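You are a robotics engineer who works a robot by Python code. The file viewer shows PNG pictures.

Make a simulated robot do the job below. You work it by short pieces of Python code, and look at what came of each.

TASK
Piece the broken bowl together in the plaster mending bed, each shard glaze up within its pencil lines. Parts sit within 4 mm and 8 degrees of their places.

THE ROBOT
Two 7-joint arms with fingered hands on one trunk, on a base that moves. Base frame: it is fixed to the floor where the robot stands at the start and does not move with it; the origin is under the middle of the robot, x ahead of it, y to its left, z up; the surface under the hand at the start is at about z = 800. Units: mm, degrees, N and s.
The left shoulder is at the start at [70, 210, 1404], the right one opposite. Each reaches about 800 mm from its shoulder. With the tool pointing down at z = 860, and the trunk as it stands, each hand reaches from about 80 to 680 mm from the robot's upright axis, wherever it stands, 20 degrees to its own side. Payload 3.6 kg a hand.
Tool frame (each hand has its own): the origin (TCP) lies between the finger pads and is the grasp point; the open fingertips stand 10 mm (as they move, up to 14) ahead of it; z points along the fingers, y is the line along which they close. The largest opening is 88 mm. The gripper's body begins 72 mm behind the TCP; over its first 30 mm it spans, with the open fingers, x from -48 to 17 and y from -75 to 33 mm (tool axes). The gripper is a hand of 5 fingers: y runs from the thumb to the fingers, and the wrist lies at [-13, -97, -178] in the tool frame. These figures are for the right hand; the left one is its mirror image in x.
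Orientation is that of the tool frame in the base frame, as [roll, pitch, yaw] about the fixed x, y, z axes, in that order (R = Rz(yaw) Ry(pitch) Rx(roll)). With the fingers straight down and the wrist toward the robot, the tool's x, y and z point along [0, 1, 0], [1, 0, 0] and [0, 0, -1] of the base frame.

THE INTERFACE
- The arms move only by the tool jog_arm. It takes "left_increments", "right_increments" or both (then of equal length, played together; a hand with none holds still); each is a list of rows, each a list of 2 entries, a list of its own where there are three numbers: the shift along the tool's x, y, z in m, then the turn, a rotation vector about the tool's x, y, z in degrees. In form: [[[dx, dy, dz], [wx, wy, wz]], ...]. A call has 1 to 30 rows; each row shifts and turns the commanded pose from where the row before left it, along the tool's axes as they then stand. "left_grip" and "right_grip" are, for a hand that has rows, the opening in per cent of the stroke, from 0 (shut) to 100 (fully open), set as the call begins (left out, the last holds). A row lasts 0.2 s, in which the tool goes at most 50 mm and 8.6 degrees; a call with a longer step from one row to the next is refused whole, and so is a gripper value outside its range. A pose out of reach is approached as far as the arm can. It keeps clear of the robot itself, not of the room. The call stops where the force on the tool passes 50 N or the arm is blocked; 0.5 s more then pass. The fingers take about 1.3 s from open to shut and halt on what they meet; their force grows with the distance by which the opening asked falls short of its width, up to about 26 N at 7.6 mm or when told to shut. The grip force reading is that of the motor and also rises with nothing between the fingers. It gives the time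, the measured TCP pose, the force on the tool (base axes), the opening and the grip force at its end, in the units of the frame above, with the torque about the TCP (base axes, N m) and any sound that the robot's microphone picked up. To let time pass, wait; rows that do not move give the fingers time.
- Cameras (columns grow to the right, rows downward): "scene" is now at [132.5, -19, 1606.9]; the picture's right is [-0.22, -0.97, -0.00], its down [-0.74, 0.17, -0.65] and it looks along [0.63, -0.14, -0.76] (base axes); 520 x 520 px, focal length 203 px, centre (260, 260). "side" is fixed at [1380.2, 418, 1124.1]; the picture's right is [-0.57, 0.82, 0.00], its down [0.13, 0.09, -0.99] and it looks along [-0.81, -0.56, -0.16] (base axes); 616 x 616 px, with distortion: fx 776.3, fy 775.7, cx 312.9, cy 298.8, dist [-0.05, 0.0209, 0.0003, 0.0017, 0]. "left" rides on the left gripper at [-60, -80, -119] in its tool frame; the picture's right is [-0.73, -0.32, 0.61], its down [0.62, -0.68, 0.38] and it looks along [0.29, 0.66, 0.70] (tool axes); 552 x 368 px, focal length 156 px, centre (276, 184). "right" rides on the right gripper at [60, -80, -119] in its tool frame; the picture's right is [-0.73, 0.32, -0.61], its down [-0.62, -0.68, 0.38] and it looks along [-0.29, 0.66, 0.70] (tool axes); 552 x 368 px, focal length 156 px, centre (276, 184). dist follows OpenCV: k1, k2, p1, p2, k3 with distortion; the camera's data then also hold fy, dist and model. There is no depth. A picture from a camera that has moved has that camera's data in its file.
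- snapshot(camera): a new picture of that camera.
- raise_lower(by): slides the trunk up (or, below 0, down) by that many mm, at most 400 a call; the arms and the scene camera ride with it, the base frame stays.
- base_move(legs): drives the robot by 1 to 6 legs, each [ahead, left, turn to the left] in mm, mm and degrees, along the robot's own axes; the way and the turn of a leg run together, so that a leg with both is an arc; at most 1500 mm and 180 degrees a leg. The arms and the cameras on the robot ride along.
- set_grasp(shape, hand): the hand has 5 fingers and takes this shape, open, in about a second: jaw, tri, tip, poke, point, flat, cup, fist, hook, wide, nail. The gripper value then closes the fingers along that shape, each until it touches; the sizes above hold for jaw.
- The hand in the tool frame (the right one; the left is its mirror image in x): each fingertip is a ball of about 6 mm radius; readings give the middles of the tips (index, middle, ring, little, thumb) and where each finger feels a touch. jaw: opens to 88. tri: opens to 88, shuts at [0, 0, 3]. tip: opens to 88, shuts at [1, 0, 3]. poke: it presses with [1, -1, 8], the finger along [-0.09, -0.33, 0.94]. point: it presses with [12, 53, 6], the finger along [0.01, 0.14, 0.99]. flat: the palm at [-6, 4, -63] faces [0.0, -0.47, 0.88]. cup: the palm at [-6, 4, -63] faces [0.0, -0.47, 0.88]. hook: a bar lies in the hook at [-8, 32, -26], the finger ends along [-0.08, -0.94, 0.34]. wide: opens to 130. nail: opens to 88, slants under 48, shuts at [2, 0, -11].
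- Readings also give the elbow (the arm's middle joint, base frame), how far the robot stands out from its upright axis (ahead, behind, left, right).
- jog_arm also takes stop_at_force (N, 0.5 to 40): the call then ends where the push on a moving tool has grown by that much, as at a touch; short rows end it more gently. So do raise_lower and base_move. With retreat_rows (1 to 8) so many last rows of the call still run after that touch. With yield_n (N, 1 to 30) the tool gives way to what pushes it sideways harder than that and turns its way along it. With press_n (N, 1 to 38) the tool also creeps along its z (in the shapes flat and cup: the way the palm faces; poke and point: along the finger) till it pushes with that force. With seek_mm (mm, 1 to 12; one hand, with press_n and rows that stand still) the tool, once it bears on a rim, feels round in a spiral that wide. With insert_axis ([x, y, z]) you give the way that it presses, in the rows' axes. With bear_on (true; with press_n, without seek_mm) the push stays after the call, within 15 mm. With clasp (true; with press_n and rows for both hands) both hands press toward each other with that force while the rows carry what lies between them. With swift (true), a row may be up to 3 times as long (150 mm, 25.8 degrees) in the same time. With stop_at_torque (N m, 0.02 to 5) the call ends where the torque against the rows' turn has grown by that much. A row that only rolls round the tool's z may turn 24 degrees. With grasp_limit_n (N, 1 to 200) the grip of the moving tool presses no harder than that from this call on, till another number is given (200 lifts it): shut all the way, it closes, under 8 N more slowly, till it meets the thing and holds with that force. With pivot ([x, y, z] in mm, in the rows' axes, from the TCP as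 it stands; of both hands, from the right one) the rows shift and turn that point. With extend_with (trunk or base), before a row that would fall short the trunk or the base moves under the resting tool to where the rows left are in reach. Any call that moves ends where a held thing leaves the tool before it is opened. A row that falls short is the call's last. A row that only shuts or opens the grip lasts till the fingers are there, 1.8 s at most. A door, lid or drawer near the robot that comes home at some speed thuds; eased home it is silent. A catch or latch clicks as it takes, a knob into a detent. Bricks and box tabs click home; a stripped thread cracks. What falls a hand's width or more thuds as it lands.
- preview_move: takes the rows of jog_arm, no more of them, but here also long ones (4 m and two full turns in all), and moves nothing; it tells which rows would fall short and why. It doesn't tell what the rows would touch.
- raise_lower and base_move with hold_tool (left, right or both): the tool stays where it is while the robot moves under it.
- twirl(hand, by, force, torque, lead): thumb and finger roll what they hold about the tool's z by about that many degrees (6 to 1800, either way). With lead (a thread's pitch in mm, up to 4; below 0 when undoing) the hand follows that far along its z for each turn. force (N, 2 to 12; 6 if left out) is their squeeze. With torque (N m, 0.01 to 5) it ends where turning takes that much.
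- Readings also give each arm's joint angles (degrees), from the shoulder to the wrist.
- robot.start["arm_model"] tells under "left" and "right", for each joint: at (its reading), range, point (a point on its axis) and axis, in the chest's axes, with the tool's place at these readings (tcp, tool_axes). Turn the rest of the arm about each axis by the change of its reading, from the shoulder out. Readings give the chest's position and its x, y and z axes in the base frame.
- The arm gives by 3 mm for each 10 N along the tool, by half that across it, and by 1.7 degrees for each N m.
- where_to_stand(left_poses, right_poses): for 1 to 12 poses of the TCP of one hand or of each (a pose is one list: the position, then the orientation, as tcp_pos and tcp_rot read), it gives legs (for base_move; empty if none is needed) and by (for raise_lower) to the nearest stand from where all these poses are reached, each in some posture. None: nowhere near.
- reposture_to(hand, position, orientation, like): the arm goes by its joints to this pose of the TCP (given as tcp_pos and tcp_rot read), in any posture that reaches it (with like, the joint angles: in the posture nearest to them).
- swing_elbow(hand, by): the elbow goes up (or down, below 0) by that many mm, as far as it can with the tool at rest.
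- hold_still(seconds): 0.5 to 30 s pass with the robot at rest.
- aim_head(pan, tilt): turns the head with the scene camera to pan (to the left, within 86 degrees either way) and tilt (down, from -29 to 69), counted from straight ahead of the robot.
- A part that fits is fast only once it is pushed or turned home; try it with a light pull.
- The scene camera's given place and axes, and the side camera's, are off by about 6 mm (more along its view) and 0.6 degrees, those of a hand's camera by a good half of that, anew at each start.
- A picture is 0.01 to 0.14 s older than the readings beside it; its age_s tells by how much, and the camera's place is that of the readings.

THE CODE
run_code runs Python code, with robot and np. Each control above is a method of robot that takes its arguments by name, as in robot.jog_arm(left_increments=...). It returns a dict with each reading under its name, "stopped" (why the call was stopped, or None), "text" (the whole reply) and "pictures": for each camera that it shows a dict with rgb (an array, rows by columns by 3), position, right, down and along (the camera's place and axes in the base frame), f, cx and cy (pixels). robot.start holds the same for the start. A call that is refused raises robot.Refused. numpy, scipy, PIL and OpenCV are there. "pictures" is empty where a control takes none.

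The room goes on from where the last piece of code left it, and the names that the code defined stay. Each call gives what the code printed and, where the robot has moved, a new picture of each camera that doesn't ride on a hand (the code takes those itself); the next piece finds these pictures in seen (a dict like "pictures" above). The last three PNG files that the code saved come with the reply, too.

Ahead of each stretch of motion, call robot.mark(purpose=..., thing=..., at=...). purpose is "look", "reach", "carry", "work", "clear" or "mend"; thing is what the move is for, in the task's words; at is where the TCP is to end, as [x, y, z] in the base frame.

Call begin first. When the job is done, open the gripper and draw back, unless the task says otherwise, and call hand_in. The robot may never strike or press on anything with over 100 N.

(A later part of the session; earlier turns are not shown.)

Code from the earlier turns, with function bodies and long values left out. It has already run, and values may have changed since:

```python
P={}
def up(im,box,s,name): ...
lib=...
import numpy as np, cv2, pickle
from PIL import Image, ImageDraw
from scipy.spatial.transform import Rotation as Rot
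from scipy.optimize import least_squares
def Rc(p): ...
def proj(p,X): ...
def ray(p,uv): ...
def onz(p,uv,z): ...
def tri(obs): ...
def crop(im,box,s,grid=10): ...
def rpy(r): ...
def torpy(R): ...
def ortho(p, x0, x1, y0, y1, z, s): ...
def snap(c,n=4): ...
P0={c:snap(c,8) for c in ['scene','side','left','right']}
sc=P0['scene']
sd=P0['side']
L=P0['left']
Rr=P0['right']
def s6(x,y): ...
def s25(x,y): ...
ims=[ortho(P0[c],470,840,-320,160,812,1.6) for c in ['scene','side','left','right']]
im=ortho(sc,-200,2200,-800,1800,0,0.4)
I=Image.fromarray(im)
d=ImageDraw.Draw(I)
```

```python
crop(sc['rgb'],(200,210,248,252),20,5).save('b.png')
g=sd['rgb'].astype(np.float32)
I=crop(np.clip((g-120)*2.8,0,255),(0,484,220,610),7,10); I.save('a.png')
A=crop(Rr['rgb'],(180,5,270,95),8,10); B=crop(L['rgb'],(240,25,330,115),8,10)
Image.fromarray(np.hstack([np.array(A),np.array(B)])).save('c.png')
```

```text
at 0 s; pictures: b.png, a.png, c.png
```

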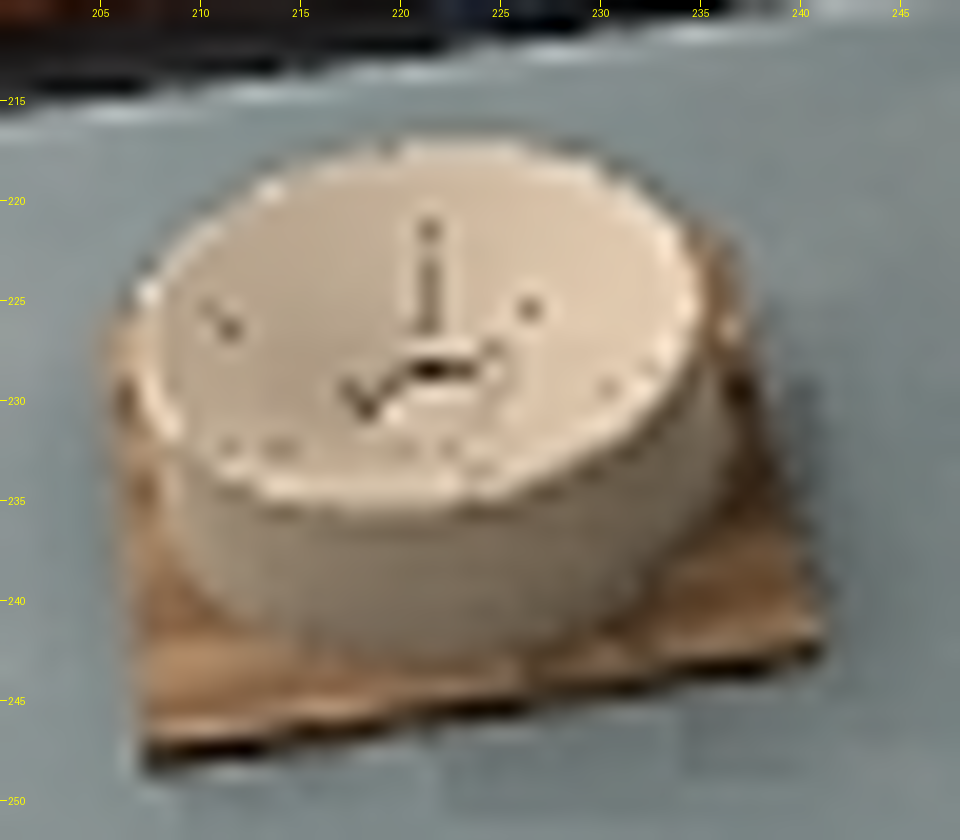

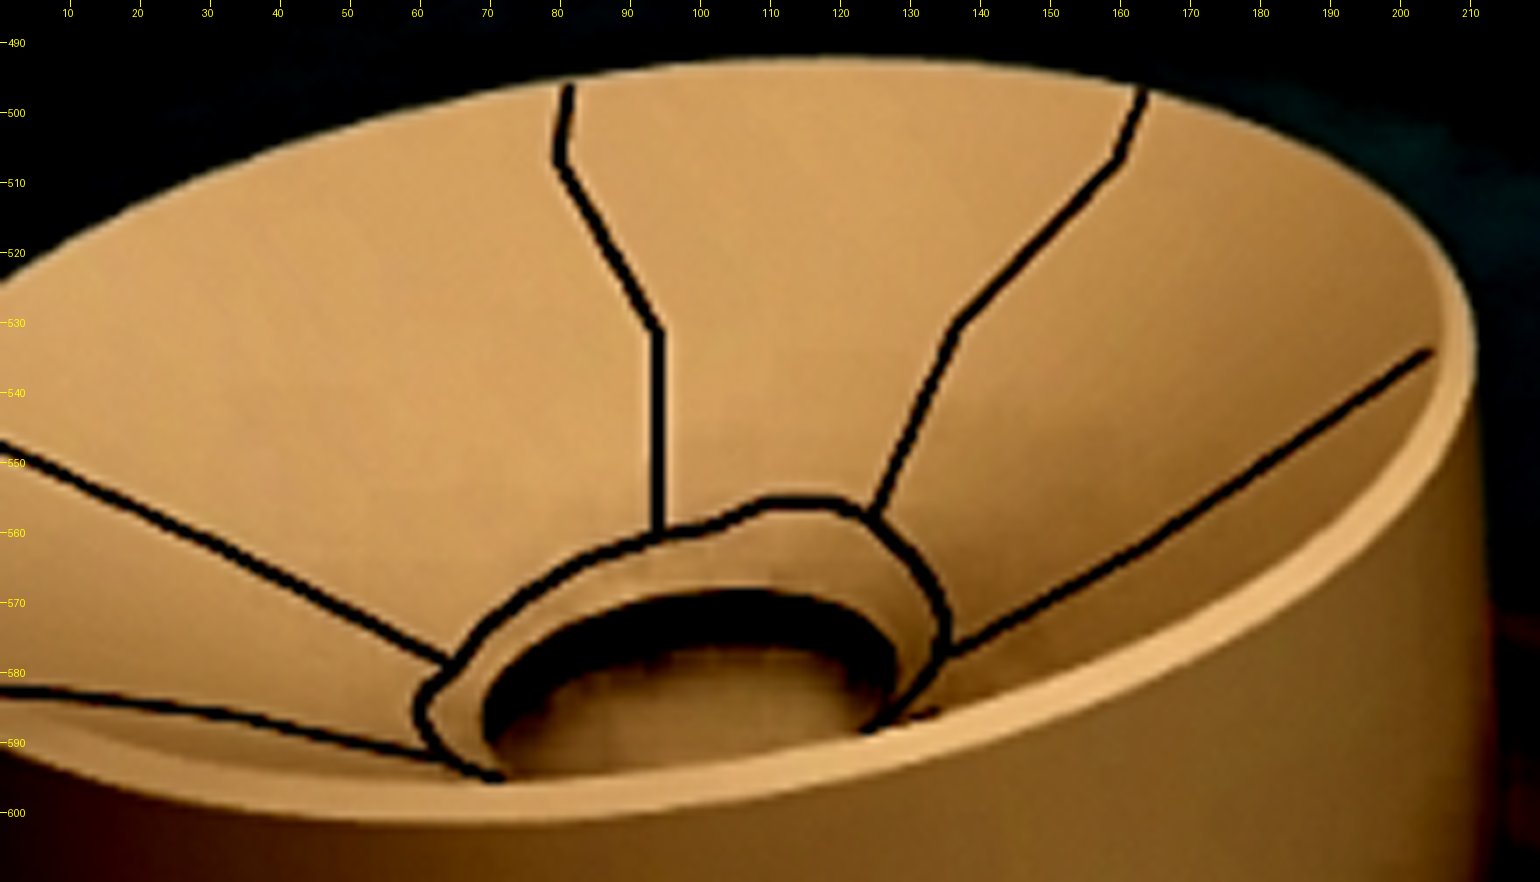

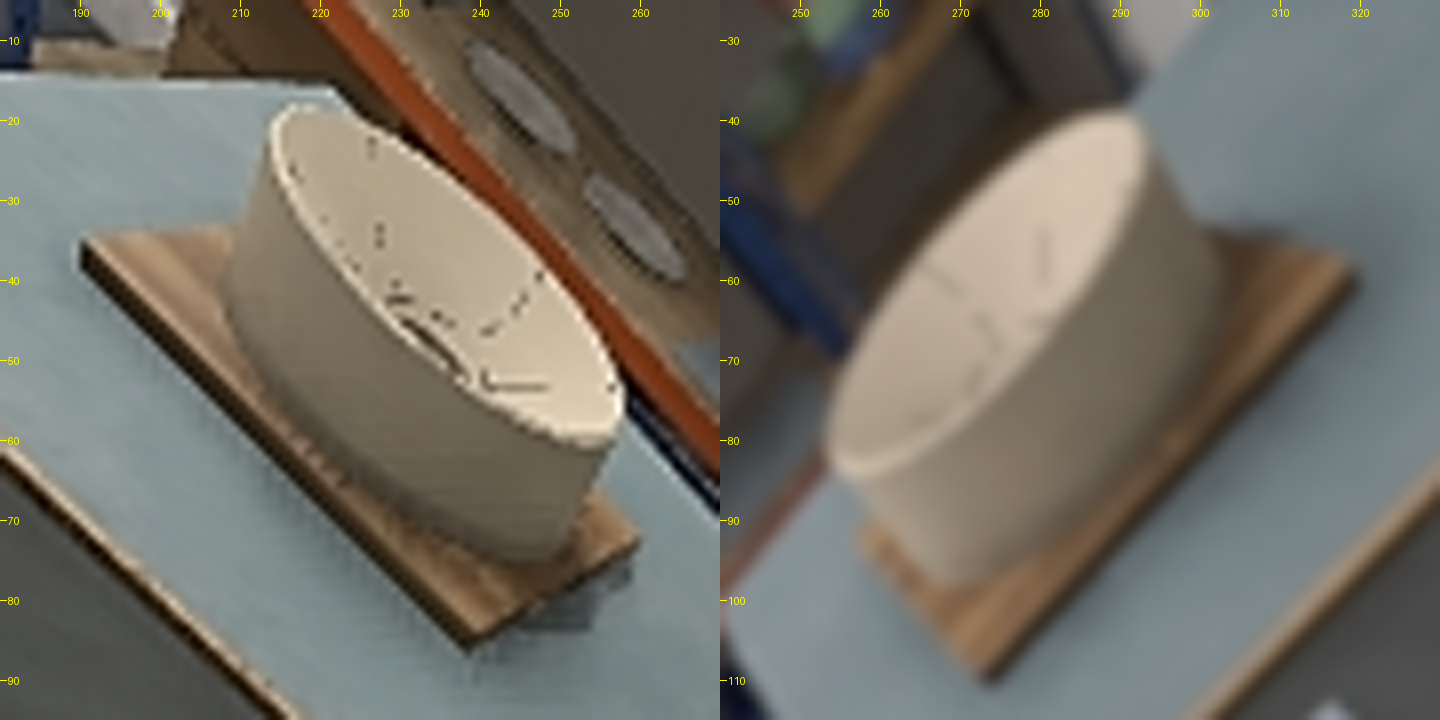

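```python
def cv(pts,s,o): return np.array(pts,float)/s+np.array(o)
so=(0,484)
C_sd=dict(out=cv([(0,280),(200,177),(400,112),(600,73),(830,56),(1000,66),(1200,106),(1400,205),(1460,280),(1477,345),(1440,480),(1300,615),(1100,715),(900,775),(700,810),(470,824),(250,808),(0,748)],7,so),
 inn=cv([(1446,335),(1400,465),(1250,598),(1100,670),(900,725),(700,765),(480,782),(250,767),(100,735)],7,so),
 rec=cv([(483,715),(520,662),(600,615),(740,589),(830,602),(885,640),(897,675)],7,so),
 recb=cv([(520,720),(600,672),(740,647),(830,660),(880,695)],7,so))
C_sc=cv([(135,320),(200,225),(300,172),(450,135),(600,170),(680,235),(700,300),(660,400),(550,478),(400,508),(260,492),(170,440)],20,(200,210))
C_r=cv([(270,140),(295,102),(350,112),(450,175),(550,275),(610,360),(625,415),(585,445),(480,412),(380,335),(300,230)],8,(180,5))
C_l=cv([(828,440),(860,340),(950,225),(1050,135),(1110,111),(1148,150),(1120,240),(1030,360),(930,450),(865,478)],8,(240-90,25))
def adj(p,d):
    q=dict(p); R=Rc(p); R2=Rot.from_rotvec(np.radians(d[3:6])).as_matrix()@R
    q['position']=p['position']+R.T@d[:3]; q['right'],q['down'],q['along']=R2; return q
def circ_res(p,uv,c,r,z):
    t=np.linspace(0,2*np.pi,721); Q=proj(p,np.c_[c[0]+r*np.cos(t),c[1]+r*np.sin(t),np.full_like(t,z)])
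    return polyd(Q,uv)
def polyd(Q,uv):
    a=Q[:-1];b=Q[1:];e=b-a
    w=uv[:,None]-a[None]; t=np.clip((w*e).sum(2)/((e*e).sum(1)+1e-12),0,1); dv=w-t[...,None]*e
    dd=np.linalg.norm(dv,axis=2); i=dd.argmin(1); k=np.arange(len(uv))
    return dd[k,i]*np.sign(e[i,0]*dv[k,i,1]-e[i,1]*dv[k,i,0])
pts=dict(
 tray_fl=[('scene',s6(107,437)),('side',s25(1076,485)),('left',(549/2,285/2)),('right',(270/2,(769-736)/2))],
 tray_nl=[('scene',s6(125,820)),('side',s25(1382,208)),('left',(716/2,540/2))],
 tray_fr=[('scene',s6(627,342)),('side',s25(181,222)),('right',(547/2,(1027-736)/2))],
 tray_nr=[('scene',s6(771,677)),('side',s25(632,67)),('right',(430/2,(1222-736)/2))],
 tab_nl=[('scene',s6(80,862)),('side',s25(1450,240)),('left',(695/2,586/2))],
 tab_nr=[('scene',s6(1008,652)),('side',s25(422,40)),('right',(560/2,(1324-736)/2))],
 board=[('scene',(207,247.2)),('side',(284,598)),('left',(273.5,108.3)),('right',(190,35))])
X0=np.array([tri([(P0[c],u) for c,u in o])[0] for o in pts.values()])
cams=['scene','side','left','right']
sig=dict(scene=[4,4,8,.4,.4,.4],side=[4,4,8,.4,.4,.4],left=[2.5,2.5,4,.25,.25,.25],right=[2.5,2.5,4,.25,.25,.25])
def f(x):
    Q={c:adj(P0[c],x[6*i:6*i+6]) for i,c in enumerate(cams)}
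    r=[x[6*i:6*i+6]/np.array(sig[c]) for i,c in enumerate(cams)]
    cx,cy,zt,ro,ri,rr,zr,zb=x[24:32]; X=x[32:].reshape(-1,3)
    for k,o in enumerate(pts.values()):
        for c,u in o: r.append((proj(Q[c],X[k])[0]-u)/.7)
    r+= [circ_res(Q['side'],C_sd['out'],(cx,cy),ro,zt)/.4,circ_res(Q['side'],C_sd['inn'],(cx,cy),ri,zt)/.5,circ_res(Q['side'],C_sd['rec'],(cx,cy),rr,zr)/.4,circ_res(Q['side'],C_sd['recb'],(cx,cy),rr,zb)/.7]
    for c,u in (('scene',C_sc),('right',C_r),('left',C_l)): r.append(circ_res(Q[c],u,(cx,cy),ro,zt)/.5)
    r.append((X[:4,2]-X[:4,2].mean())/.5); r.append([(X[4,2]-X[5,2])/.5])
    return np.concatenate(r)
s=least_squares(f,np.r_[np.zeros(24),1030,10,870,85,81,20,835,829,X0.ravel()])
print(s.x[:24].reshape(4,6)); print(s.x[24:32]); print(s.x[32:].reshape(-1,3)); print(np.sqrt(np.mean(s.fun**2)))
Q0={c:adj(P0[c],s.x[6*i:6*i+6]) for i,c in enumerate(cams)}
bed0=s.x[24:32]
cx,cy,zt,ro,ri,rr,zr,zb=bed0
print('slope',np.degrees(np.arctan2(zt-zr,ri-rr)))
```

```text
[[-1.15 -0.7  -3.09 -0.19  0.24  0.33]
 [-0.63  2.28 10.77 -0.09 -0.2   0.53]
 [-0.69  2.3   2.31  0.59 -0.07 -0.52]
 [ 2.85 -0.3   0.42  0.1  -0.18  0.07]]
[1044.88    5.37  866.88   79.85   74.42   20.12  834.01  827.5 ]
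[[ 816.29  149.73  812.84]
 [ 480.42  145.31  813.47]
 [ 826.95 -301.05  813.07]
 [ 488.54 -307.25  813.15]
 [ 465.13  175.73  799.58]
 [ 474.69 -496.66  799.26]
 [ 949.45   96.6   808.83]]
1.099803227459585
slope 31.18371274016878
at 0 s; pictures: none, as the robot has not moved
```

```python
crop(Rr['rgb'],(70,20,270,160),7.5,10).save('a.png')
crop(Rr['rgb'],(155,120,275,215),11,10).save('b.png')
crop(L['rgb'],(280,50,530,225),6,10).save('c.png')
```

```text
at 0 s; pictures: a.png, b.png, c.png
```

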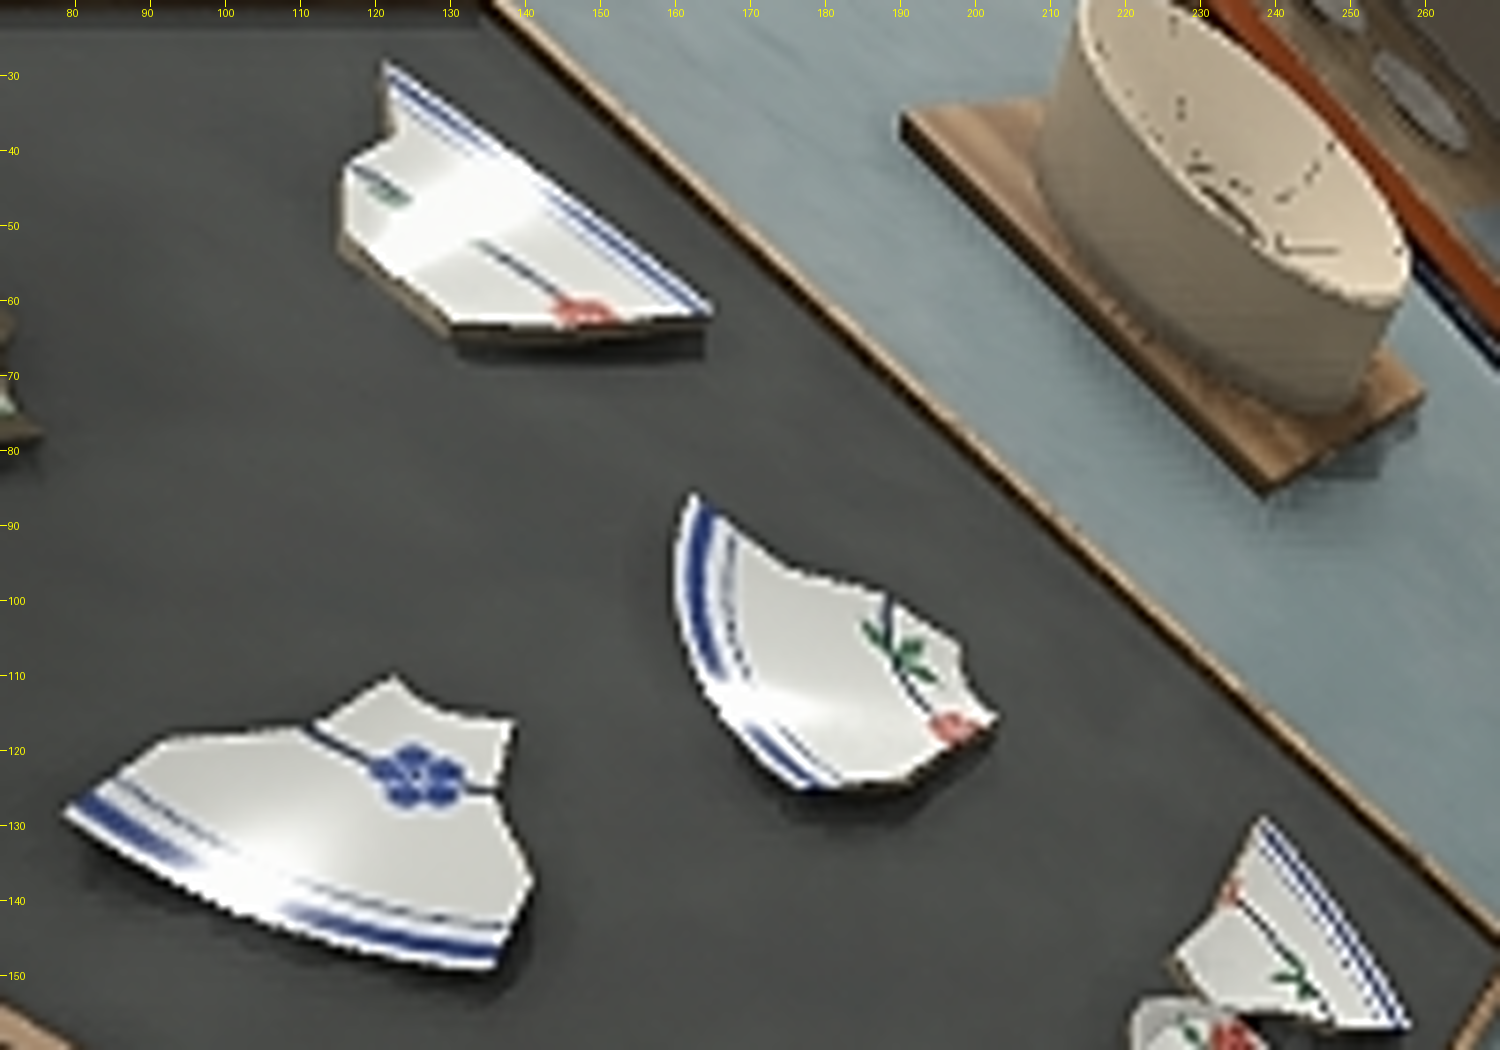

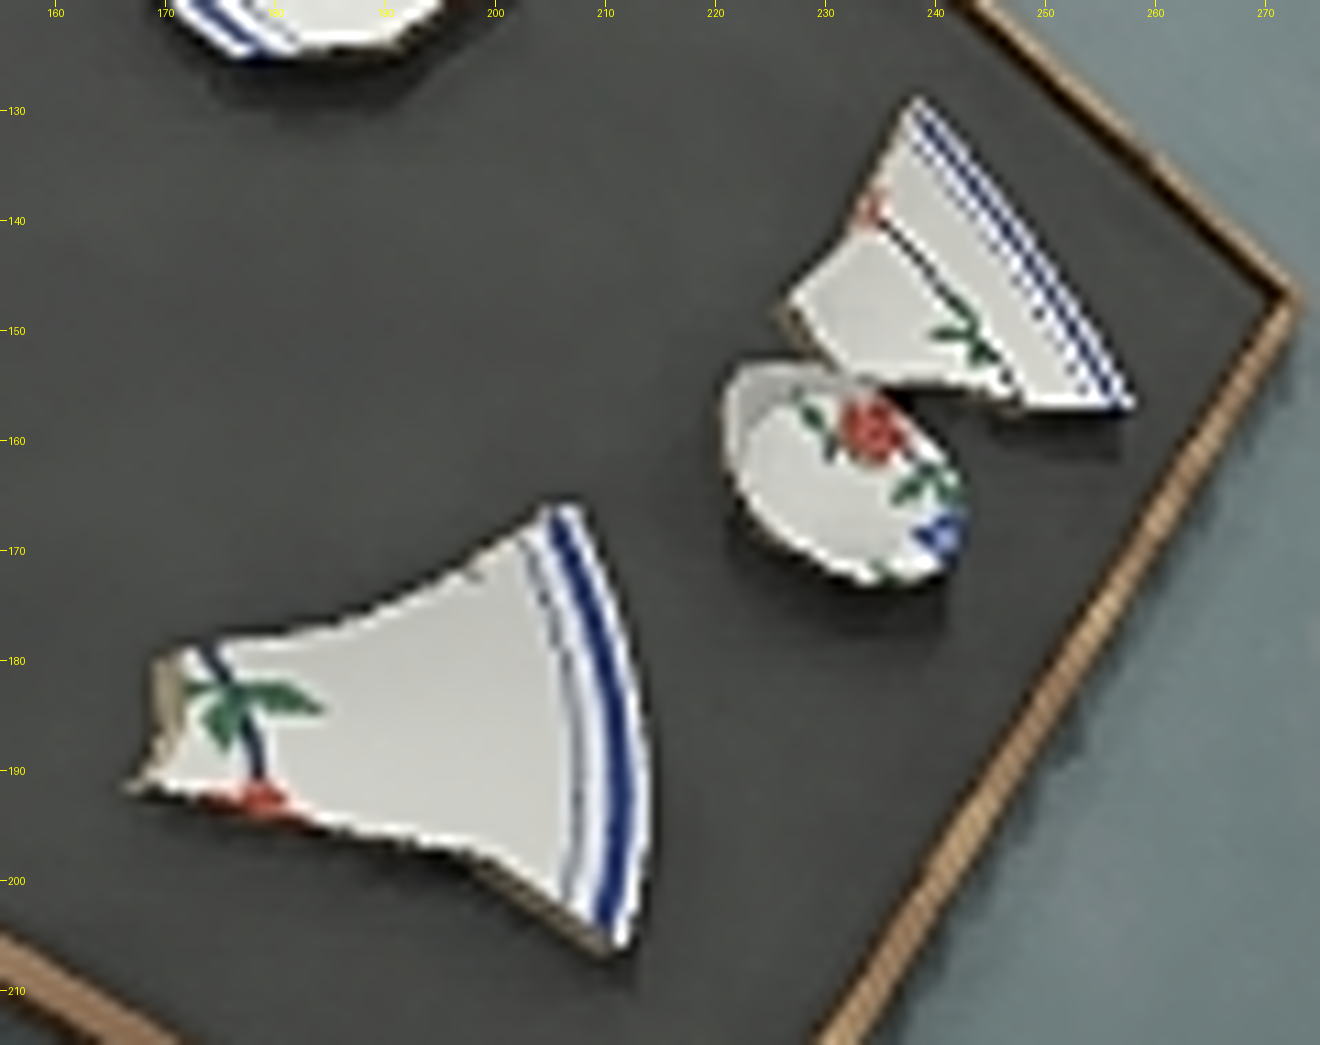

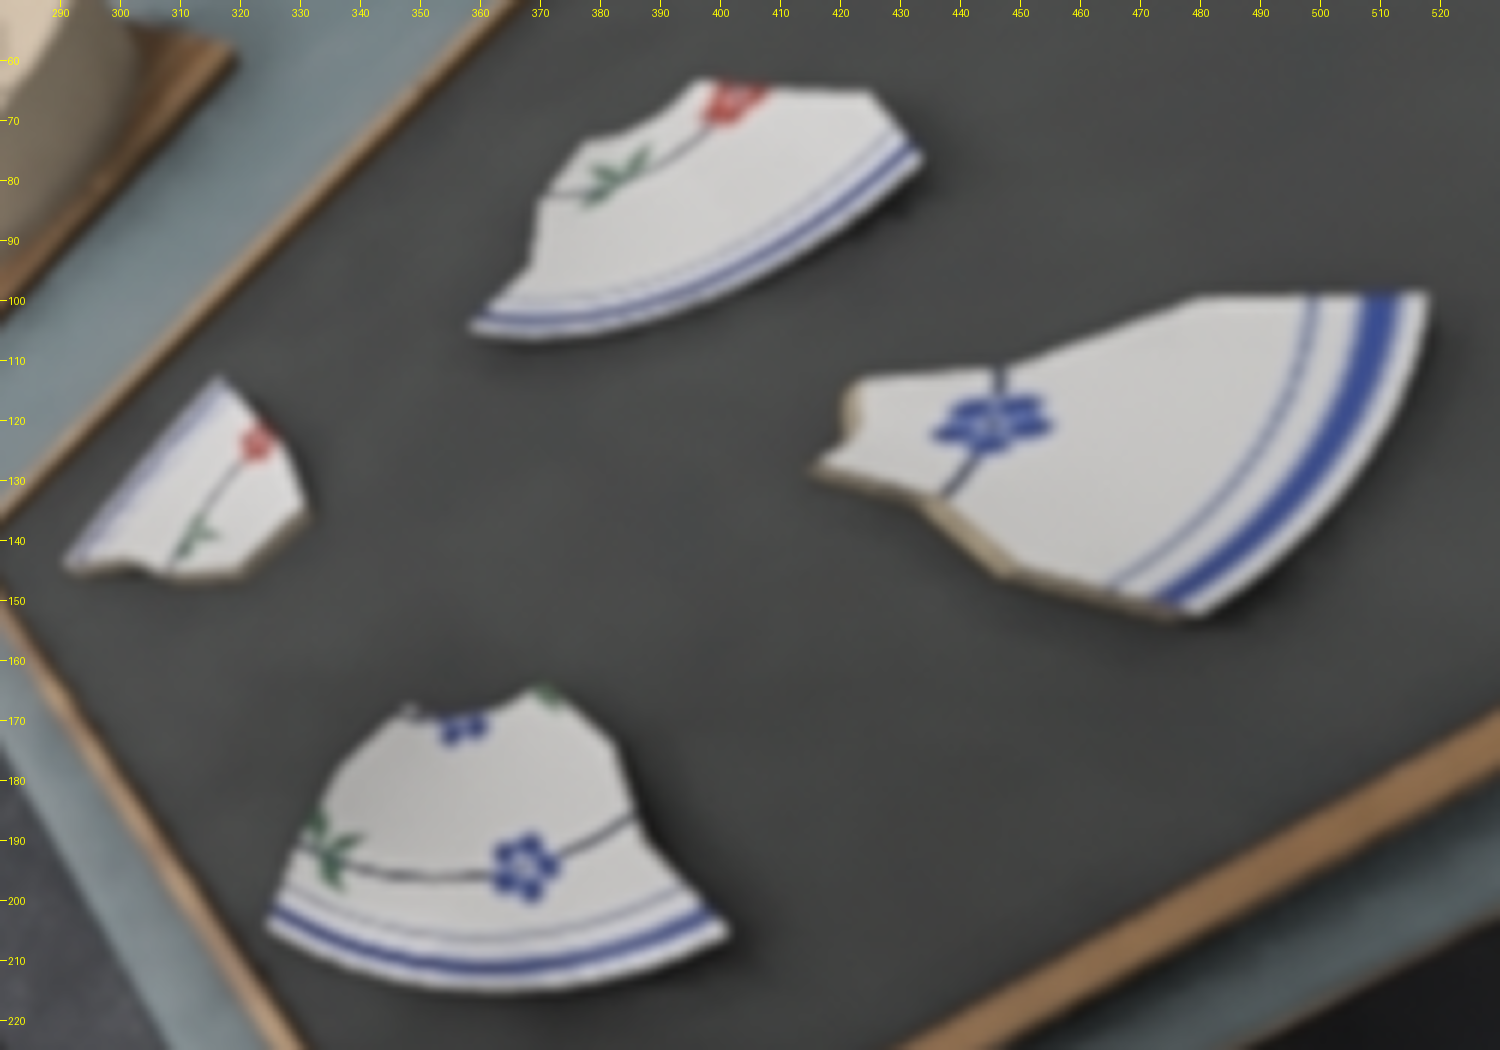

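```python
def conez(b):
    cx,cy,zt,ro,ri,rr,zr,zb=b
    return lambda X,Y: np.clip(zr+(np.hypot(X-cx,Y-cy)-rr)*(zt-zr)/(ri-rr),zr,zt)
im=ortho(Q0['side'],cx-90,cx+90,cy-90,cy+90,conez(bed0),4)
im2=ortho(Q0['right'],cx-90,cx+90,cy-90,cy+90,conez(bed0),4)
Image.fromarray(np.hstack([im,im2])).save('a.png')
def oncone(p,uv,b,dz=0):
    d=ray(p,uv); cx,cy,zt,ro,ri,rr,zr,zb=b; k=(zt-zr)/(ri-rr); out=[]
    o=p['position']-np.array([cx,cy,zr-rr*k+dz])
    for v in d:
        A=v[2]**2-k*k*(v[0]**2+v[1]**2);B=2*(o[2]*v[2]-k*k*(o[0]*v[0]+o[1]*v[1]));C=o[2]**2-k*k*(o[0]**2+o[1]**2)
        ts=[t.real for t in np.roots([A,B,C]) if t.real>0 and (o[2]+t.real*v[2])>0]
        out.append(p['position']+v*min(ts))
    return np.array(out)
def pol(X,b): return np.c_[np.hypot(X[:,0]-b[0],X[:,1]-b[1]),np.degrees(np.arctan2(X[:,1]-b[1],X[:,0]-b[0]))%360]
lines=[[(440,757),(220,714),(0,690)],[(452,665),(230,550),(0,447)],[(658,535),(658,332),(559,160),(570,87)],[(875,517),(958,325),(1118,157),(1143,92)],[(945,655),(1135,550),(1430,352)],[(885,722),(935,712)]]
for l in lines: print(pol(oncone(Q0['side'],cv(l,7,so),bed0),bed0).tolist().__repr__()[:0],np.round(pol(oncone(Q0['side'],cv(l,7,so),bed0),bed0),1).tolist())
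ring=[(500,778),(440,757),(418,712),(428,685),(452,665),(490,617),(580,562),(658,535),(710,527),(770,502),(835,503),(875,517),(925,570),(946,620),(945,655),(905,700),(865,730)]
print(np.round(pol(oncone(Q0['side'],cv(ring,7,so),bed0),bed0),1).tolist())
ims=[ortho(Q0[c],500,820,-300,140,812,1.75) for c in ['left','right']]
Image.fromarray(np.hstack(ims)).save('b.png')
```

```text
[[160.3, 45.0], [238.8, 45.2], [274.3, 44.6]]
 [[264.3, 48.7], [340.1, 48.6], [377.8, 48.5]]
 [[327.6, 51.0], [388.8, 51.1], [417.8, 50.9], [425.9, 50.9]]
 [[323.6, 52.4], [382.9, 52.2], [410.2, 52.5], [418.6, 52.4]]
 [[214.2, 55.1], [283.2, 55.3], [358.3, 54.9]]
 [[124.9, 57.7], [125.4, 59.4]]
[[109.6, 43.3], [160.3, 45.0], [223.8, 47.3], [249.5, 48.1], [264.3, 48.7], [294.9, 49.5], [319.3, 50.4], [327.6, 51.0], [328.4, 51.3], [336.0, 51.7], [332.2, 52.1], [323.6, 52.4], [290.8, 53.2], [250.3, 54.2], [214.2, 55.1], [159.9, 56.3], [115.6, 57.6]]
at 0 s; pictures: a.png, b.png
```

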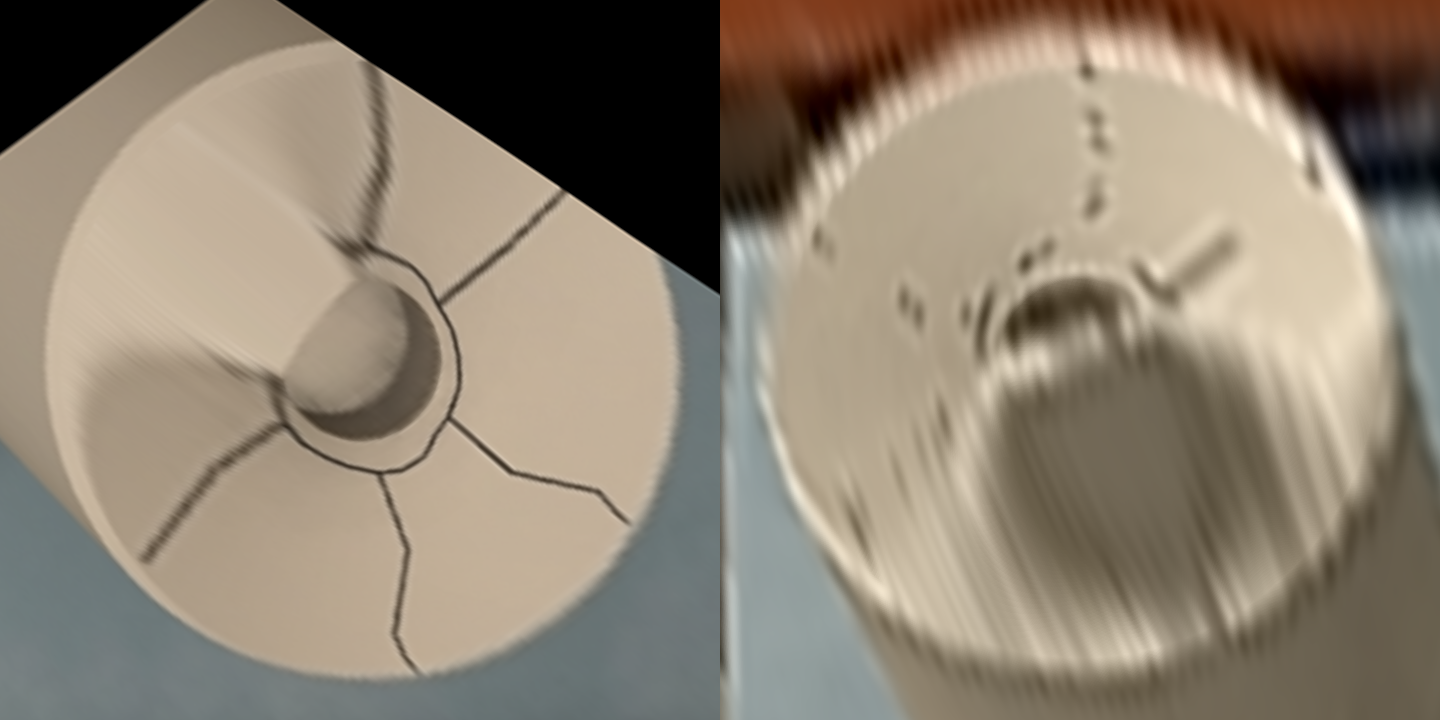

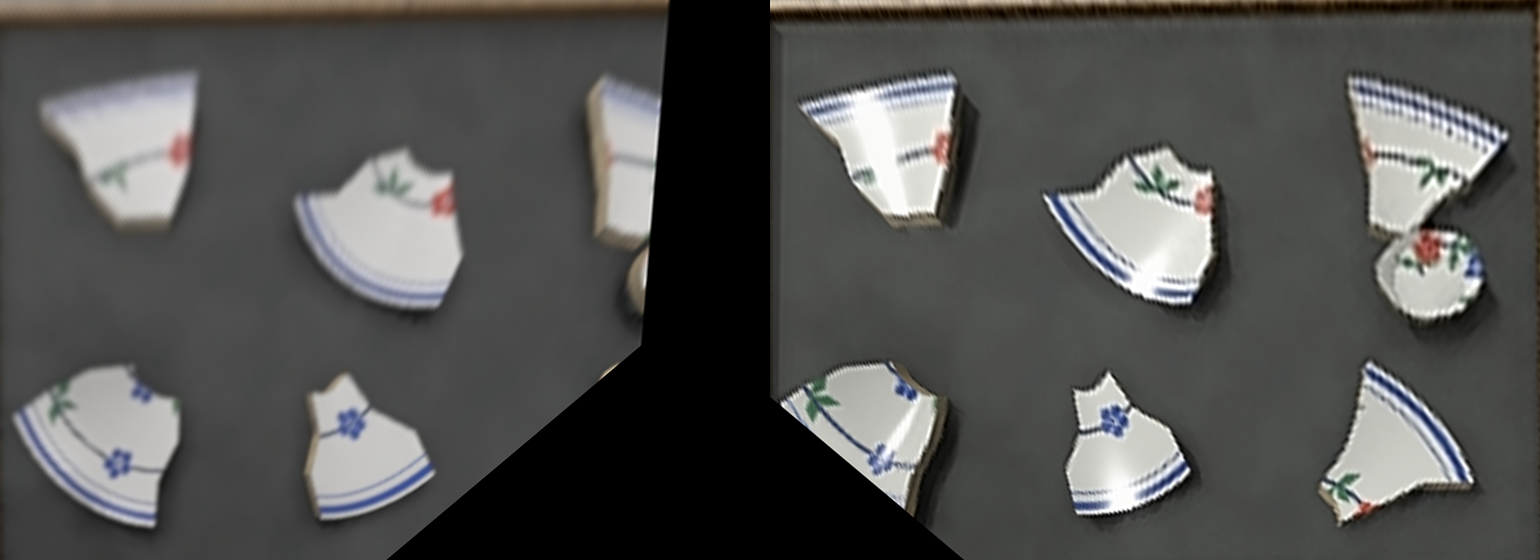

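```python
def oncone(p,uv,b,dz=0):
    d=ray(p,uv); cx,cy,zt,ro,ri,rr,zr,zb=b; k=(zt-zr)/(ri-rr); out=[]
    o=p['position']-np.array([cx,cy,zr-rr*k+dz])
    for v in d:
        A=v[2]**2-k*k*(v[0]**2+v[1]**2);B=2*(o[2]*v[2]-k*k*(o[0]*v[0]+o[1]*v[1]));C=o[2]**2-k*k*(o[0]**2+o[1]**2)
        ts=[t.real for t in np.roots([A,B,C]) if t.real>0 and (o[2]+t.real*v[2])>0]
        out.append(p['position']+v*max(ts))
    return np.array(out)
for l in lines: print(np.round(pol(oncone(Q0['side'],cv(l,7,so),bed0),bed0),1).tolist())
print(np.round(pol(oncone(Q0['side'],cv(ring,7,so),bed0),bed0),1).tolist())
CR=dict(A=(0,5),E=(1,0),B=(2,1),F=(3,2),D=(4,3),C=(5,4))  # (left, right) crack
OB=[]
def add(cam,s,o,sh,**k):
    for n,u in k.items(): OB.append((cam,sh,n,np.array(u)/s+np.array(o)))
a=('right',7.5,(70,20))
add(*a,'A',Lr=(385,61),L2=(397,133),L1=(345,166),Li=(346,232),Ri=(455,321),Rr=(714,314))
add(*a,'B',Rr=(695,491),R2=(790,569),R1=(888,595),Ri=(960,645),Li=(1000,716),L2=(905,779),Lr=(800,790))
add(*a,'E',Li=(517,722),L1=(500,792),L2=(534,880),Lr=(494,968),Rr=(64,812),R2=(165,738),R1=(305,727),Ri=(396,676))
a=('right',11,(155,120))
add(*a,'C',Lr=(918,96),L1=(845,240),Li=(787,297),Rr=(1137,405),R2=(1025,405))
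add(*a,'F',Lr=(578,505),L1=(330,626),Li=(185,650),Ri=(142,780),R2=(490,858),Rr=(625,948))
a=('left',6,(280,50))
add(*a,'A',Lr=(62,566),L2=(130,559),L1=(170,573),Li=(238,568),Ri=(307,511),R1=(285,447),Rr=(219,375))
add(*a,'B',Rr=(467,327),R2=(530,265),R1=(540,196),Ri=(583,141),Li=(695,79),L2=(872,92),Lr=(925,160))
add(*a,'E',Li=(860,378),L1=(1003,367),L2=(1197,297),Lr=(1429,292),Rr=(1200,616),R2=(1020,567),R1=(935,500),Ri=(815,463))
add(*a,'D',Li=(545,680),L1=(615,742),L2=(645,845),Lr=(732,935),Rr=(264,925),R1=(340,765),Ri=(410,703))
a=('side',7,(130,375))
add(*a,'F',Lr=(888,217),Li=(1200,180),Ri=(1222,140),R2=(965,119),Rr=(866,77))
add(*a,'C',Lr=(328,455),Li=(585,350),Ri=(525,319),R1=(385,324),R2=(262,299),Rr=(97,305))
add(*a,'B',Lr=(1205,358),L2=(1065,380),Li=(888,497),Ri=(962,551),Rr=(1428,528))
add(*a,'B',Lib=(868,527),Rib=(945,587),Rrb=(1410,568)); add(*a,'C',Lrb=(345,479),Lib=(601,375)); add(*a,'F',Lrb=(897,241),Lib=(1215,200))
a=('side',7,(325,400))
add(*a,'E',Lr=(143,66),L2=(124,110),L1=(188,168),Li=(196,213),Ri=(325,212),R1=(370,175),R2=(470,133),Rr=(500,91),Lib=(190,245),Rib=(320,246))
add(*a,'D',Lr=(996,155),L2=(920,207),L1=(805,230),Li=(738,288),Ri=(835,357),Rr=(1290,355),Lib=(718,317),Rib=(815,387),Rrb=(1273,387))
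add(*a,'A',Lr=(710,709),L2=(642,655),L1=(665,585),Li=(615,536),Ri=(445,493),R1=(320,514),Rr=(94,620))
BL=[(0,0,(875,517)),(0,1,(958,325)),(0,2,(1118,157)),(1,0,(658,535)),(1,1,(658,332)),(1,2,(559,160)),(2,0,(452,665)),(3,0,(440,757)),(3,1,(220,714)),(5,0,(945,655)),(5,1,(1135,550))]
BLseg=[(0,(1143,92)),(1,(570,87)),(2,(230,550)),(2,(0,447)),(3,(0,690)),(5,(1430,352))]
SH='ABCDEF'
KI={'i':0,'1':1,'2':2,'r':3}
def vert(M,j,k,side=0,top=True):
    r=M['r'][j,k]; th=np.radians(M['th'][j,k])+side*M['gap']/2/r
    return np.array([r*np.cos(th),r*np.sin(th),(r-20)*M['k']+(M['t'] if top else 0)])
def sv(M,sh,n):
    j=CR[sh][0 if n[0]=='L' else 1]; return vert(M,j,KI[n[1]],-1 if n[0]=='L' else 1,len(n)==2)
th0=np.array([190,237,305,358,430,491.])
mid=dict(A=160,E=214,B=271,F=331,D=34,C=100)
init=dict(A=(770,70,12),B=(690,-75,150),C=(740,-230,-17),D=(560,80,142),E=(555,-65,195),F=(565,-220,-50))
def pose0(sh):
    x,y,az=init[sh]; R=Rot.from_euler('z',az,degrees=True)*Rot.from_euler('y',31,degrees=True)*Rot.from_euler('z',-mid[sh],degrees=True)
    c=np.array([60*np.cos(np.radians(mid[sh])),60*np.sin(np.radians(mid[sh])),24])
    return np.r_[R.as_rotvec(),np.array([x,y,803])-R.apply(c)]
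def unpack(x):
    M=dict(r=np.zeros((6,4)),th=x[0:24].reshape(6,4)); M['r'][:,:3]=x[24:42].reshape(6,3); M['r'][:,3]=x[42]; M['t']=x[43]; M['gap']=x[44]; return M
def bottom(M,sh):
    l,r=CR[sh]; a=M['th'][r].mean(); b=a+(M['th'][l].mean()-a)%360
    t=np.radians(np.linspace(a,b,41)); o=[]
    for rr_ in (28,M['r'][0,3]): o.append(np.c_[rr_*np.cos(t),rr_*np.sin(t),np.full_like(t,(rr_-20)*M['k'])])
    return o
def f2(y):
    x=y[:53]; r=[f(x)]
    Q={c:adj(P0[c],x[6*i:6*i+6]) for i,c in enumerate(cams)}; b=x[24:32]
    M=unpack(y[53:98]); M['k']=(b[2]-b[6])/(b[4]-b[5]); ps=y[98:134].reshape(6,6); ztr=y[134]
    Rs=Rot.from_rotvec(ps[:,:3]).as_matrix(); o=np.array([b[0],b[1],b[6]])
    for c,sh,n,u in OB:
        i=SH.index(sh); r.append((proj(Q[c],Rs[i]@sv(M,sh,n)+ps[i,3:])[0]-u)/.7)
    for j,k,u in BL: r.append((proj(Q['side'],o+vert(M,j,k,0,False))[0]-cv(u,7,so))/.7)
    for j,u in BLseg: r.append(polyd(proj(Q['side'],[o+vert(M,j,k,0,False) for k in range(4)]),cv([u],7,so))/.7)
    for i,sh in enumerate(SH):
        for q in bottom(M,sh): r.append([((q@Rs[i].T+ps[i,3:])[:,2].min()-ztr)/1.])
    r.append((M['r'][:,1]-47).ravel()/6); r.append((M['r'][:,2]-68).ravel()/6); r.append([(M['gap']-1)/1])
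    r.append((M['th']-M['th'].mean(1)[:,None]).ravel()/10)
    return np.concatenate(r)
y0=np.r_[s.x,np.repeat(th0,4),np.tile([27,47,68],6),92,7,1,np.concatenate([pose0(k) for k in SH]),803]
s2=least_squares(f2,y0,loss='soft_l1',x_scale='jac',max_nfev=40)
y=s2.x; print('rms',np.sqrt(np.mean(s2.fun**2))); print(y[:24].reshape(4,6)); b=y[24:32]; print('bed',b); print(y[32:53].reshape(-1,3))
M=unpack(y[53:98]); M['k']=(b[2]-b[6])/(b[4]-b[5]); print(M,np.degrees(np.arctan(M['k'])),'tray z',y[134])
Q0={c:adj(P0[c],y[6*i:6*i+6]) for i,c in enumerate(cams)}
ps=y[98:134].reshape(6,6)
for c,sh,n,u in OB:
    i=SH.index(sh); e=proj(Q0[c],Rot.from_rotvec(ps[i,:3]).apply(sv(M,sh,n))+ps[i,3:])[0]-u
    if np.linalg.norm(e)>1.5: print(c,sh,n,e)
```

```text
[[28.8, 355.1], [50.5, 353.3], [74.5, 358.0]]
[[24.2, 305.2], [45.5, 306.8], [66.5, 309.6]]
[[26.4, 237.1], [47.5, 233.4], [67.9, 241.0], [76.0, 238.9]]
[[29.0, 189.3], [49.0, 194.1], [69.5, 187.4], [76.8, 189.0]]
[[25.2, 130.3], [44.7, 127.9], [74.2, 132.8]]
[[22.9, 104.0], [33.2, 94.1]]
[[26.0, 6.3], [28.8, 355.1], [26.6, 331.0], [25.5, 317.1], [24.2, 305.2], [24.7, 283.8], [25.7, 255.8], [26.4, 237.1], [26.6, 225.6], [29.0, 213.5], [29.5, 199.6], [29.0, 189.3], [26.5, 167.3], [25.4, 145.9], [25.2, 130.3], [22.6, 115.5], [20.3, 104.6]]
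rms 0.7788646818421182
[[-1.68 -1.31 -2.09 -0.18  0.25  0.17]
 [-0.07  0.27 10.88 -0.07 -0.28  0.4 ]
 [-1.09  1.4   3.46  0.48  0.17 -0.87]
 [ 2.07  1.27  0.83 -0.09 -0.18 -0.01]]
bed [1043.54    5.23  868.72   80.04   74.35   20.13  835.94  829.36]
[[ 815.4   150.46  814.47]
 [ 482.39  146.46  815.11]
 [ 825.01 -300.84  814.87]
 [ 487.55 -305.97  814.93]
 [ 467.35  177.33  801.6 ]
 [ 474.01 -493.95  801.37]
 [ 948.65   96.99  810.67]]
{'r': array([[28.83, 49.13, 69.24, 90.33],
       [26.64, 46.52, 68.08, 90.33],
       [24.17, 47.17, 68.59, 90.33],
       [29.55, 49.97, 68.15, 90.33],
       [26.34, 47.29, 66.94, 90.33],
       [25.53, 45.69, 67.93, 90.33]]), 'th': array([[189.03, 193.68, 186.8 , 191.23],
       [237.07, 233.38, 241.  , 235.51],
       [305.06, 306.83, 309.99, 302.37],
       [357.14, 352.9 , 355.85, 362.28],
       [430.78, 435.29, 427.53, 429.78],
       [486.71, 484.99, 491.64, 492.96]]), 't': np.float64(5.57685860602155), 'gap': np.float64(0.15556759364661588), 'k': np.float64(0.6045398553215794)} 31.154634218090525 tray z 808.509564286353
at 0 s; pictures: none, as the robot has not moved
```

```python
AM=robot.start['arm_model']
def fk(h,q):
    m=AM[h]; R=np.eye(3); t=np.zeros(3); pts=[]; axs=[]
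    for i in range(7):
        a=np.array(m['axis'][i]); a/=np.linalg.norm(a); p=np.array(m['point'][i])
        pts.append(R@p+t); axs.append(R@a)
        th=np.radians(q[i]-m['at'][i]); K=np.array([[0,-a[2],a[1]],[a[2],0,-a[0]],[-a[1],a[0],0]])
        Ri=np.eye(3)+np.sin(th)*K+(1-np.cos(th))*K@K
        t=R@(p-Ri@p)+t; R=R@Ri
    return R@np.array(m['tcp'])+t, R@TA[h], np.array(pts), np.array(axs)
def orth(R):
    u,s_,vt=np.linalg.svd(R); return u@vt
TA={h:orth(np.array(AM[h]['tool_axes']).T) for h in AM}
RNG=np.array(AM['right']['range'])
def ik(h,p,R,q0,iters=60):
    q=np.array(q0,float); mid_=RNG.mean(1); half=(RNG[:,1]-RNG[:,0])/2
    for it in range(iters):
        P_,R_,pts,ax=fk(h,q); e=np.r_[(p-P_)/300,Rot.from_matrix(R@R_.T).as_rotvec()]
        J=np.vstack([np.cross(ax,P_-pts).T/300,ax.T]); Ji=J.T@np.linalg.inv(J@J.T+1e-4*np.eye(6))
        g=-(np.exp(-(RNG[:,1]-q)/12)-np.exp(-(q-RNG[:,0])/12))*.25
        dq=Ji@e+(np.eye(7)-Ji@J)@np.clip(g,-.15,.15)*(it<iters-5); n=np.abs(dq).max()
        if n>.3: dq*=.3/n
        q=np.clip(q+np.degrees(dq),RNG[:,0],RNG[:,1])
    P_,R_,pts,ax=fk(h,q); err=np.linalg.norm(p-P_)+np.degrees(Rot.from_matrix(R@R_.T).magnitude())
    return q,err,np.minimum(q-RNG[:,0],RNG[:,1]-q).min(),pts
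P_,R_,pts,ax=fk('right',AM['right']['at']); print(pts, np.linalg.norm(pts[3]-pts[1]),np.linalg.norm(pts[5]-pts[3]))
bed=b.copy(); al=np.arctan(M['k'])
def outline(M,sh):
    l,r=CR[sh]; thl=M['th'][l].copy(); thr=M['th'][r].copy(); thl+=360*(thl[0]<thr[0])
    return thr,thl,M['r'][r],M['r'][l]
def com(M,sh):
    thr,thl,rr_,rl_=outline(M,sh); rs=np.linspace((rr_[0]+rl_[0])/2,rr_[3],80); S=np.zeros(3);W=0
    for r in rs:
        t=np.radians(np.linspace(np.interp(r,rr_,thr),np.interp(r,rl_,thl),40)); w=r*(t[-1]-t[0])
        S+=w*np.array([r*np.cos(t).mean(),r*np.sin(t).mean(),(r-20)*M['k']+M['t']/2]); W+=w
    return S/W
GP={}
for i,sh in enumerate(SH):
    c=com(M,sh); th=np.arctan2(c[1],c[0]); u=np.array([np.cos(th),np.sin(th),0]); z=np.array([0,0,1.])
    sdir=u*np.cos(al)+z*np.sin(al); n=-u*np.sin(al)+z*np.cos(al); Rs=Rot.from_rotvec(ps[i,:3]).as_matrix()
    ctr=u*58+z*(38*M['k'])+n*8
    Rt=np.c_[np.cross(sdir,-n),sdir,-n]
    GP[sh]=(Rs@ctr+ps[i,3:],Rs@Rt,ctr+np.array([bed[0],bed[1],bed[6]]),Rt)
    print(sh,'target az',np.degrees(th)%360,'r',np.hypot(*c[:2]),'pick',GP[sh][0],'az',np.degrees(np.arctan2(*(Rs@sdir)[1::-1])),'n',Rs@n,'inner span',outline(M,sh)[0][0],outline(M,sh)[1][0])
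print(onz(Q0['right'],[(232,163)],820),onz(Q0['side'],[(212,406)],820))
```

```text
[[  67.1 -141.5    0.4]
 [  67.1 -209.4    0.4]
 [  71.2 -267.2  -71.1]
 [ 109.2 -396.6 -240.7]
 [ 204.7 -377.6 -248.4]
 [ 385.9 -303.9 -217.4]
 [ 419.1 -303.9 -261.2]] 308.13221188314606 292.7440349520379
A target az 160.1417493449768 r 60.59111253896943 pick [730.32  64.24 816.32] az 10.386845670508482 n [ 0. -0.  1.] inner span 486.7099444875229 549.0256446399113
B target az 272.08671478990675 r 59.70445001836279 pick [691.01 -81.44 816.48] az 148.2339865656954 n [-0.   -0.01  1.  ] inner span 237.07114625567712 305.0624002332405
C target az 100.26943543481836 r 62.30124245128104 pick [ 721.52 -225.87  816.17] az -21.42300617334705 n [0.01 0.   1.  ] inner span 430.78475490122696 486.7099444875229
D target az 33.67578092991419 r 59.409426802529964 pick [572.07  77.07 816.8 ] az 138.22626241358705 n [ 0.   -0.01  1.  ] inner span 357.1435981981471 430.78475490122696
E target az 213.64713017313665 r 63.28332280356593 pick [568.56 -58.57 816.78] az -158.68258986857165 n [0.01 0.   1.  ] inner span 189.0256446399113 237.07114625567712
F target az 332.09262913725564 r 63.11570142964654 pick [ 554.02 -208.58  816.56] az -49.27167179725613 n [0.02 0.01 1.  ] inner span 305.0624002332405 357.1435981981471
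[[ 656.61 -237.36  820.  ]] [[ 645.79 -245.12  820.  ]]
at 0 s; pictures: none, as the robot has not moved
```

```python
import time
FL=np.diag([-1.,-1,1])
def tochest(st,p,R):
    Rz=Rot.from_euler('z',st[2],degrees=True).as_matrix(); return Rz.T@(p-np.array([st[0],st[1],st[3]])),Rz.T@R
def evalpair(st,h,p0,R0,p1,R1):
    a=tochest(st,p0,R0); b_=tochest(st,p1,R1)
    q,e0,m0,pts0=ik(h,*a,AM[h]['at'],40)
    rv=Rot.from_matrix(b_[1]@a[1].T).as_rotvec(); q0=q.copy(); mm=m0; ee=e0
    for t in (.25,.5,.75,1):
        q,e,m,pts=ik(h,a[0]+(b_[0]-a[0])*t+np.array([0,0,90*(t<1)]),Rot.from_rotvec(rv*t).as_matrix()@a[1],q,16); mm=min(mm,m); ee=max(ee,e)
    return (mm if ee<1 else -ee),q0,q
def Rdown(az): 
    yv=np.array([np.cos(np.radians(az)),np.sin(np.radians(az)),0]); zv=np.array([0,0,-1.]); return np.c_[np.cross(yv,zv),yv,zv]
t0=time.time()
for st in [(800,430,-90,1250),(880,430,-90,1250),(800,430,-90,1330),(700,430,-70,1250),(960,430,-90,1220)]:
    print(st)
    for h in ['right','left']:
        o=[]
        for sh in SH:
            p0,R0,p1,R1=GP[sh]
            o.append('%s T%4.0f F%4.0f'%(sh,evalpair(st,h,p0,R0,p1,R1)[0],evalpair(st,h,p0,R0@FL,p1,R1@FL)[0]))
        o.append('G '+' '.join('%4.0f'%evalpair(st,h,np.array([652,-240,820.]),Rdown(az),np.array([1044,5,850.]),Rdown(az+105))[0] for az in (-90,-120,-150)))
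        print('  ',h,' | '.join(o))
print(time.time()-t0)
```

```text
(800, 430, -90, 1250)
   right A T-347 F-186 | B T-320 F-287 | C T-209 F-1282 | D T-555 F-208 | E T-948 F -80 | F T  13 F-1348 | G    4    1  -26
   left A T-474 F   4 | B T -24 F-400 | C T-1275 F-126 | D T-125 F-269 | E T   4 F-397 | F T-1126 F-230 | G -162  -92 -121
(880, 430, -90, 1250)
   right A T-307 F-181 | B T-218 F -28 | C T-194 F-1331 | D T-537 F -20 | E T-219 F   6 | F T  25 F-1375 | G   17    3  -29
   left A T-1280 F   5 | B T-1298 F-430 | C T-1245 F-167 | D T-1286 F-344 | E T-1398 F-404 | F T-1085 F-320 | G -231 -186 -193
(800, 430, -90, 1330)
   right A T-306 F-110 | B T-196 F-270 | C T-169 F-1323 | D T-555 F-281 | E T-312 F-146 | F T -29 F-1451 | G -1561 -1433  -57
   left A T-466 F   1 | B T -71 F-1273 | C T-324 F-174 | D T-1338 F-180 | E T-1363 F-307 | F T-328 F-267 | G -144 -130 -193
(700, 430, -70, 1250)
   right A T-197 F-218 | B T-541 F-137 | C T-108 F-1387 | D T-492 F-240 | E T-305 F -99 | F T  14 F-572 | G    9  -13  -26
   left A T-1298 F  13 | B T-105 F-373 | C T-342 F-174 | D T-161 F-226 | E T -77 F-392 | F T-888 F-1196 | G -239 -204 -185
(960, 430, -90, 1220)
   right A T-279 F-227 | B T-153 F  15 | C T-1306 F-1326 | D T-312 F-327 | E T-117 F -12 | F T -23 F-1360 | G   17    4  -65
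   left A T-608 F   9 | B T-1314 F-445 | C T-1307 F-1252 | D T-1292 F-397 | E T-1424 F-1286 | F T-1132 F-1142 | G -330 -278 -265
8.743756771087646
at 0 s; pictures: none, as the robot has not moved
```

```python
for h in AM:
    P_,R_,pts,ax=fk(h,np.zeros(7)); print(h,P_,'\n',R_,'\n',pts,'\n',ax)
import scipy; print(scipy.__version__)
```

```text
left [  39.06  198.18 -798.16] 
 [[ 0.   0.8 -0.6]
 [ 1.  -0.  -0. ]
 [-0.  -0.6 -0.8]] 
 [[  67.1   143.2     0.2 ]
 [  67.11  211.1     0.2 ]
 [  67.19  211.09  -91.9 ]
 [  96.84  210.98 -306.54]
 [  67.96  210.96 -399.73]
 [  68.33  210.87 -597.81]
 [  68.42  210.86 -652.77]] 
 [[ 0. -1.  0.]
 [ 1.  0.  0.]
 [-0.  0.  1.]
 [ 0. -1.  0.]
 [-0.  0.  1.]
 [ 0. -1.  0.]
 [-0.  0.  1.]]
right [  38.97 -197.34 -798.  ] 
 [[-0.   0.8 -0.6]
 [ 1.  -0.  -0. ]
 [-0.  -0.6 -0.8]] 
 [[  67.1  -141.5     0.4 ]
 [  67.1  -209.4     0.4 ]
 [  67.28 -209.52  -91.63]
 [  96.75 -209.65 -306.3 ]
 [  67.82 -209.73 -399.59]
 [  68.16 -209.82 -597.65]
 [  68.29 -209.82 -652.61]] 
 [[ 0. -1.  0.]
 [-1.  0. -0.]
 [ 0. -0. -1.]
 [ 0. -1.  0.]
 [ 0. -0. -1.]
 [ 0. -1.  0.]
 [ 0. -0. -1.]]
1.16.1
at 0 s; pictures: none, as the robot has not moved
```

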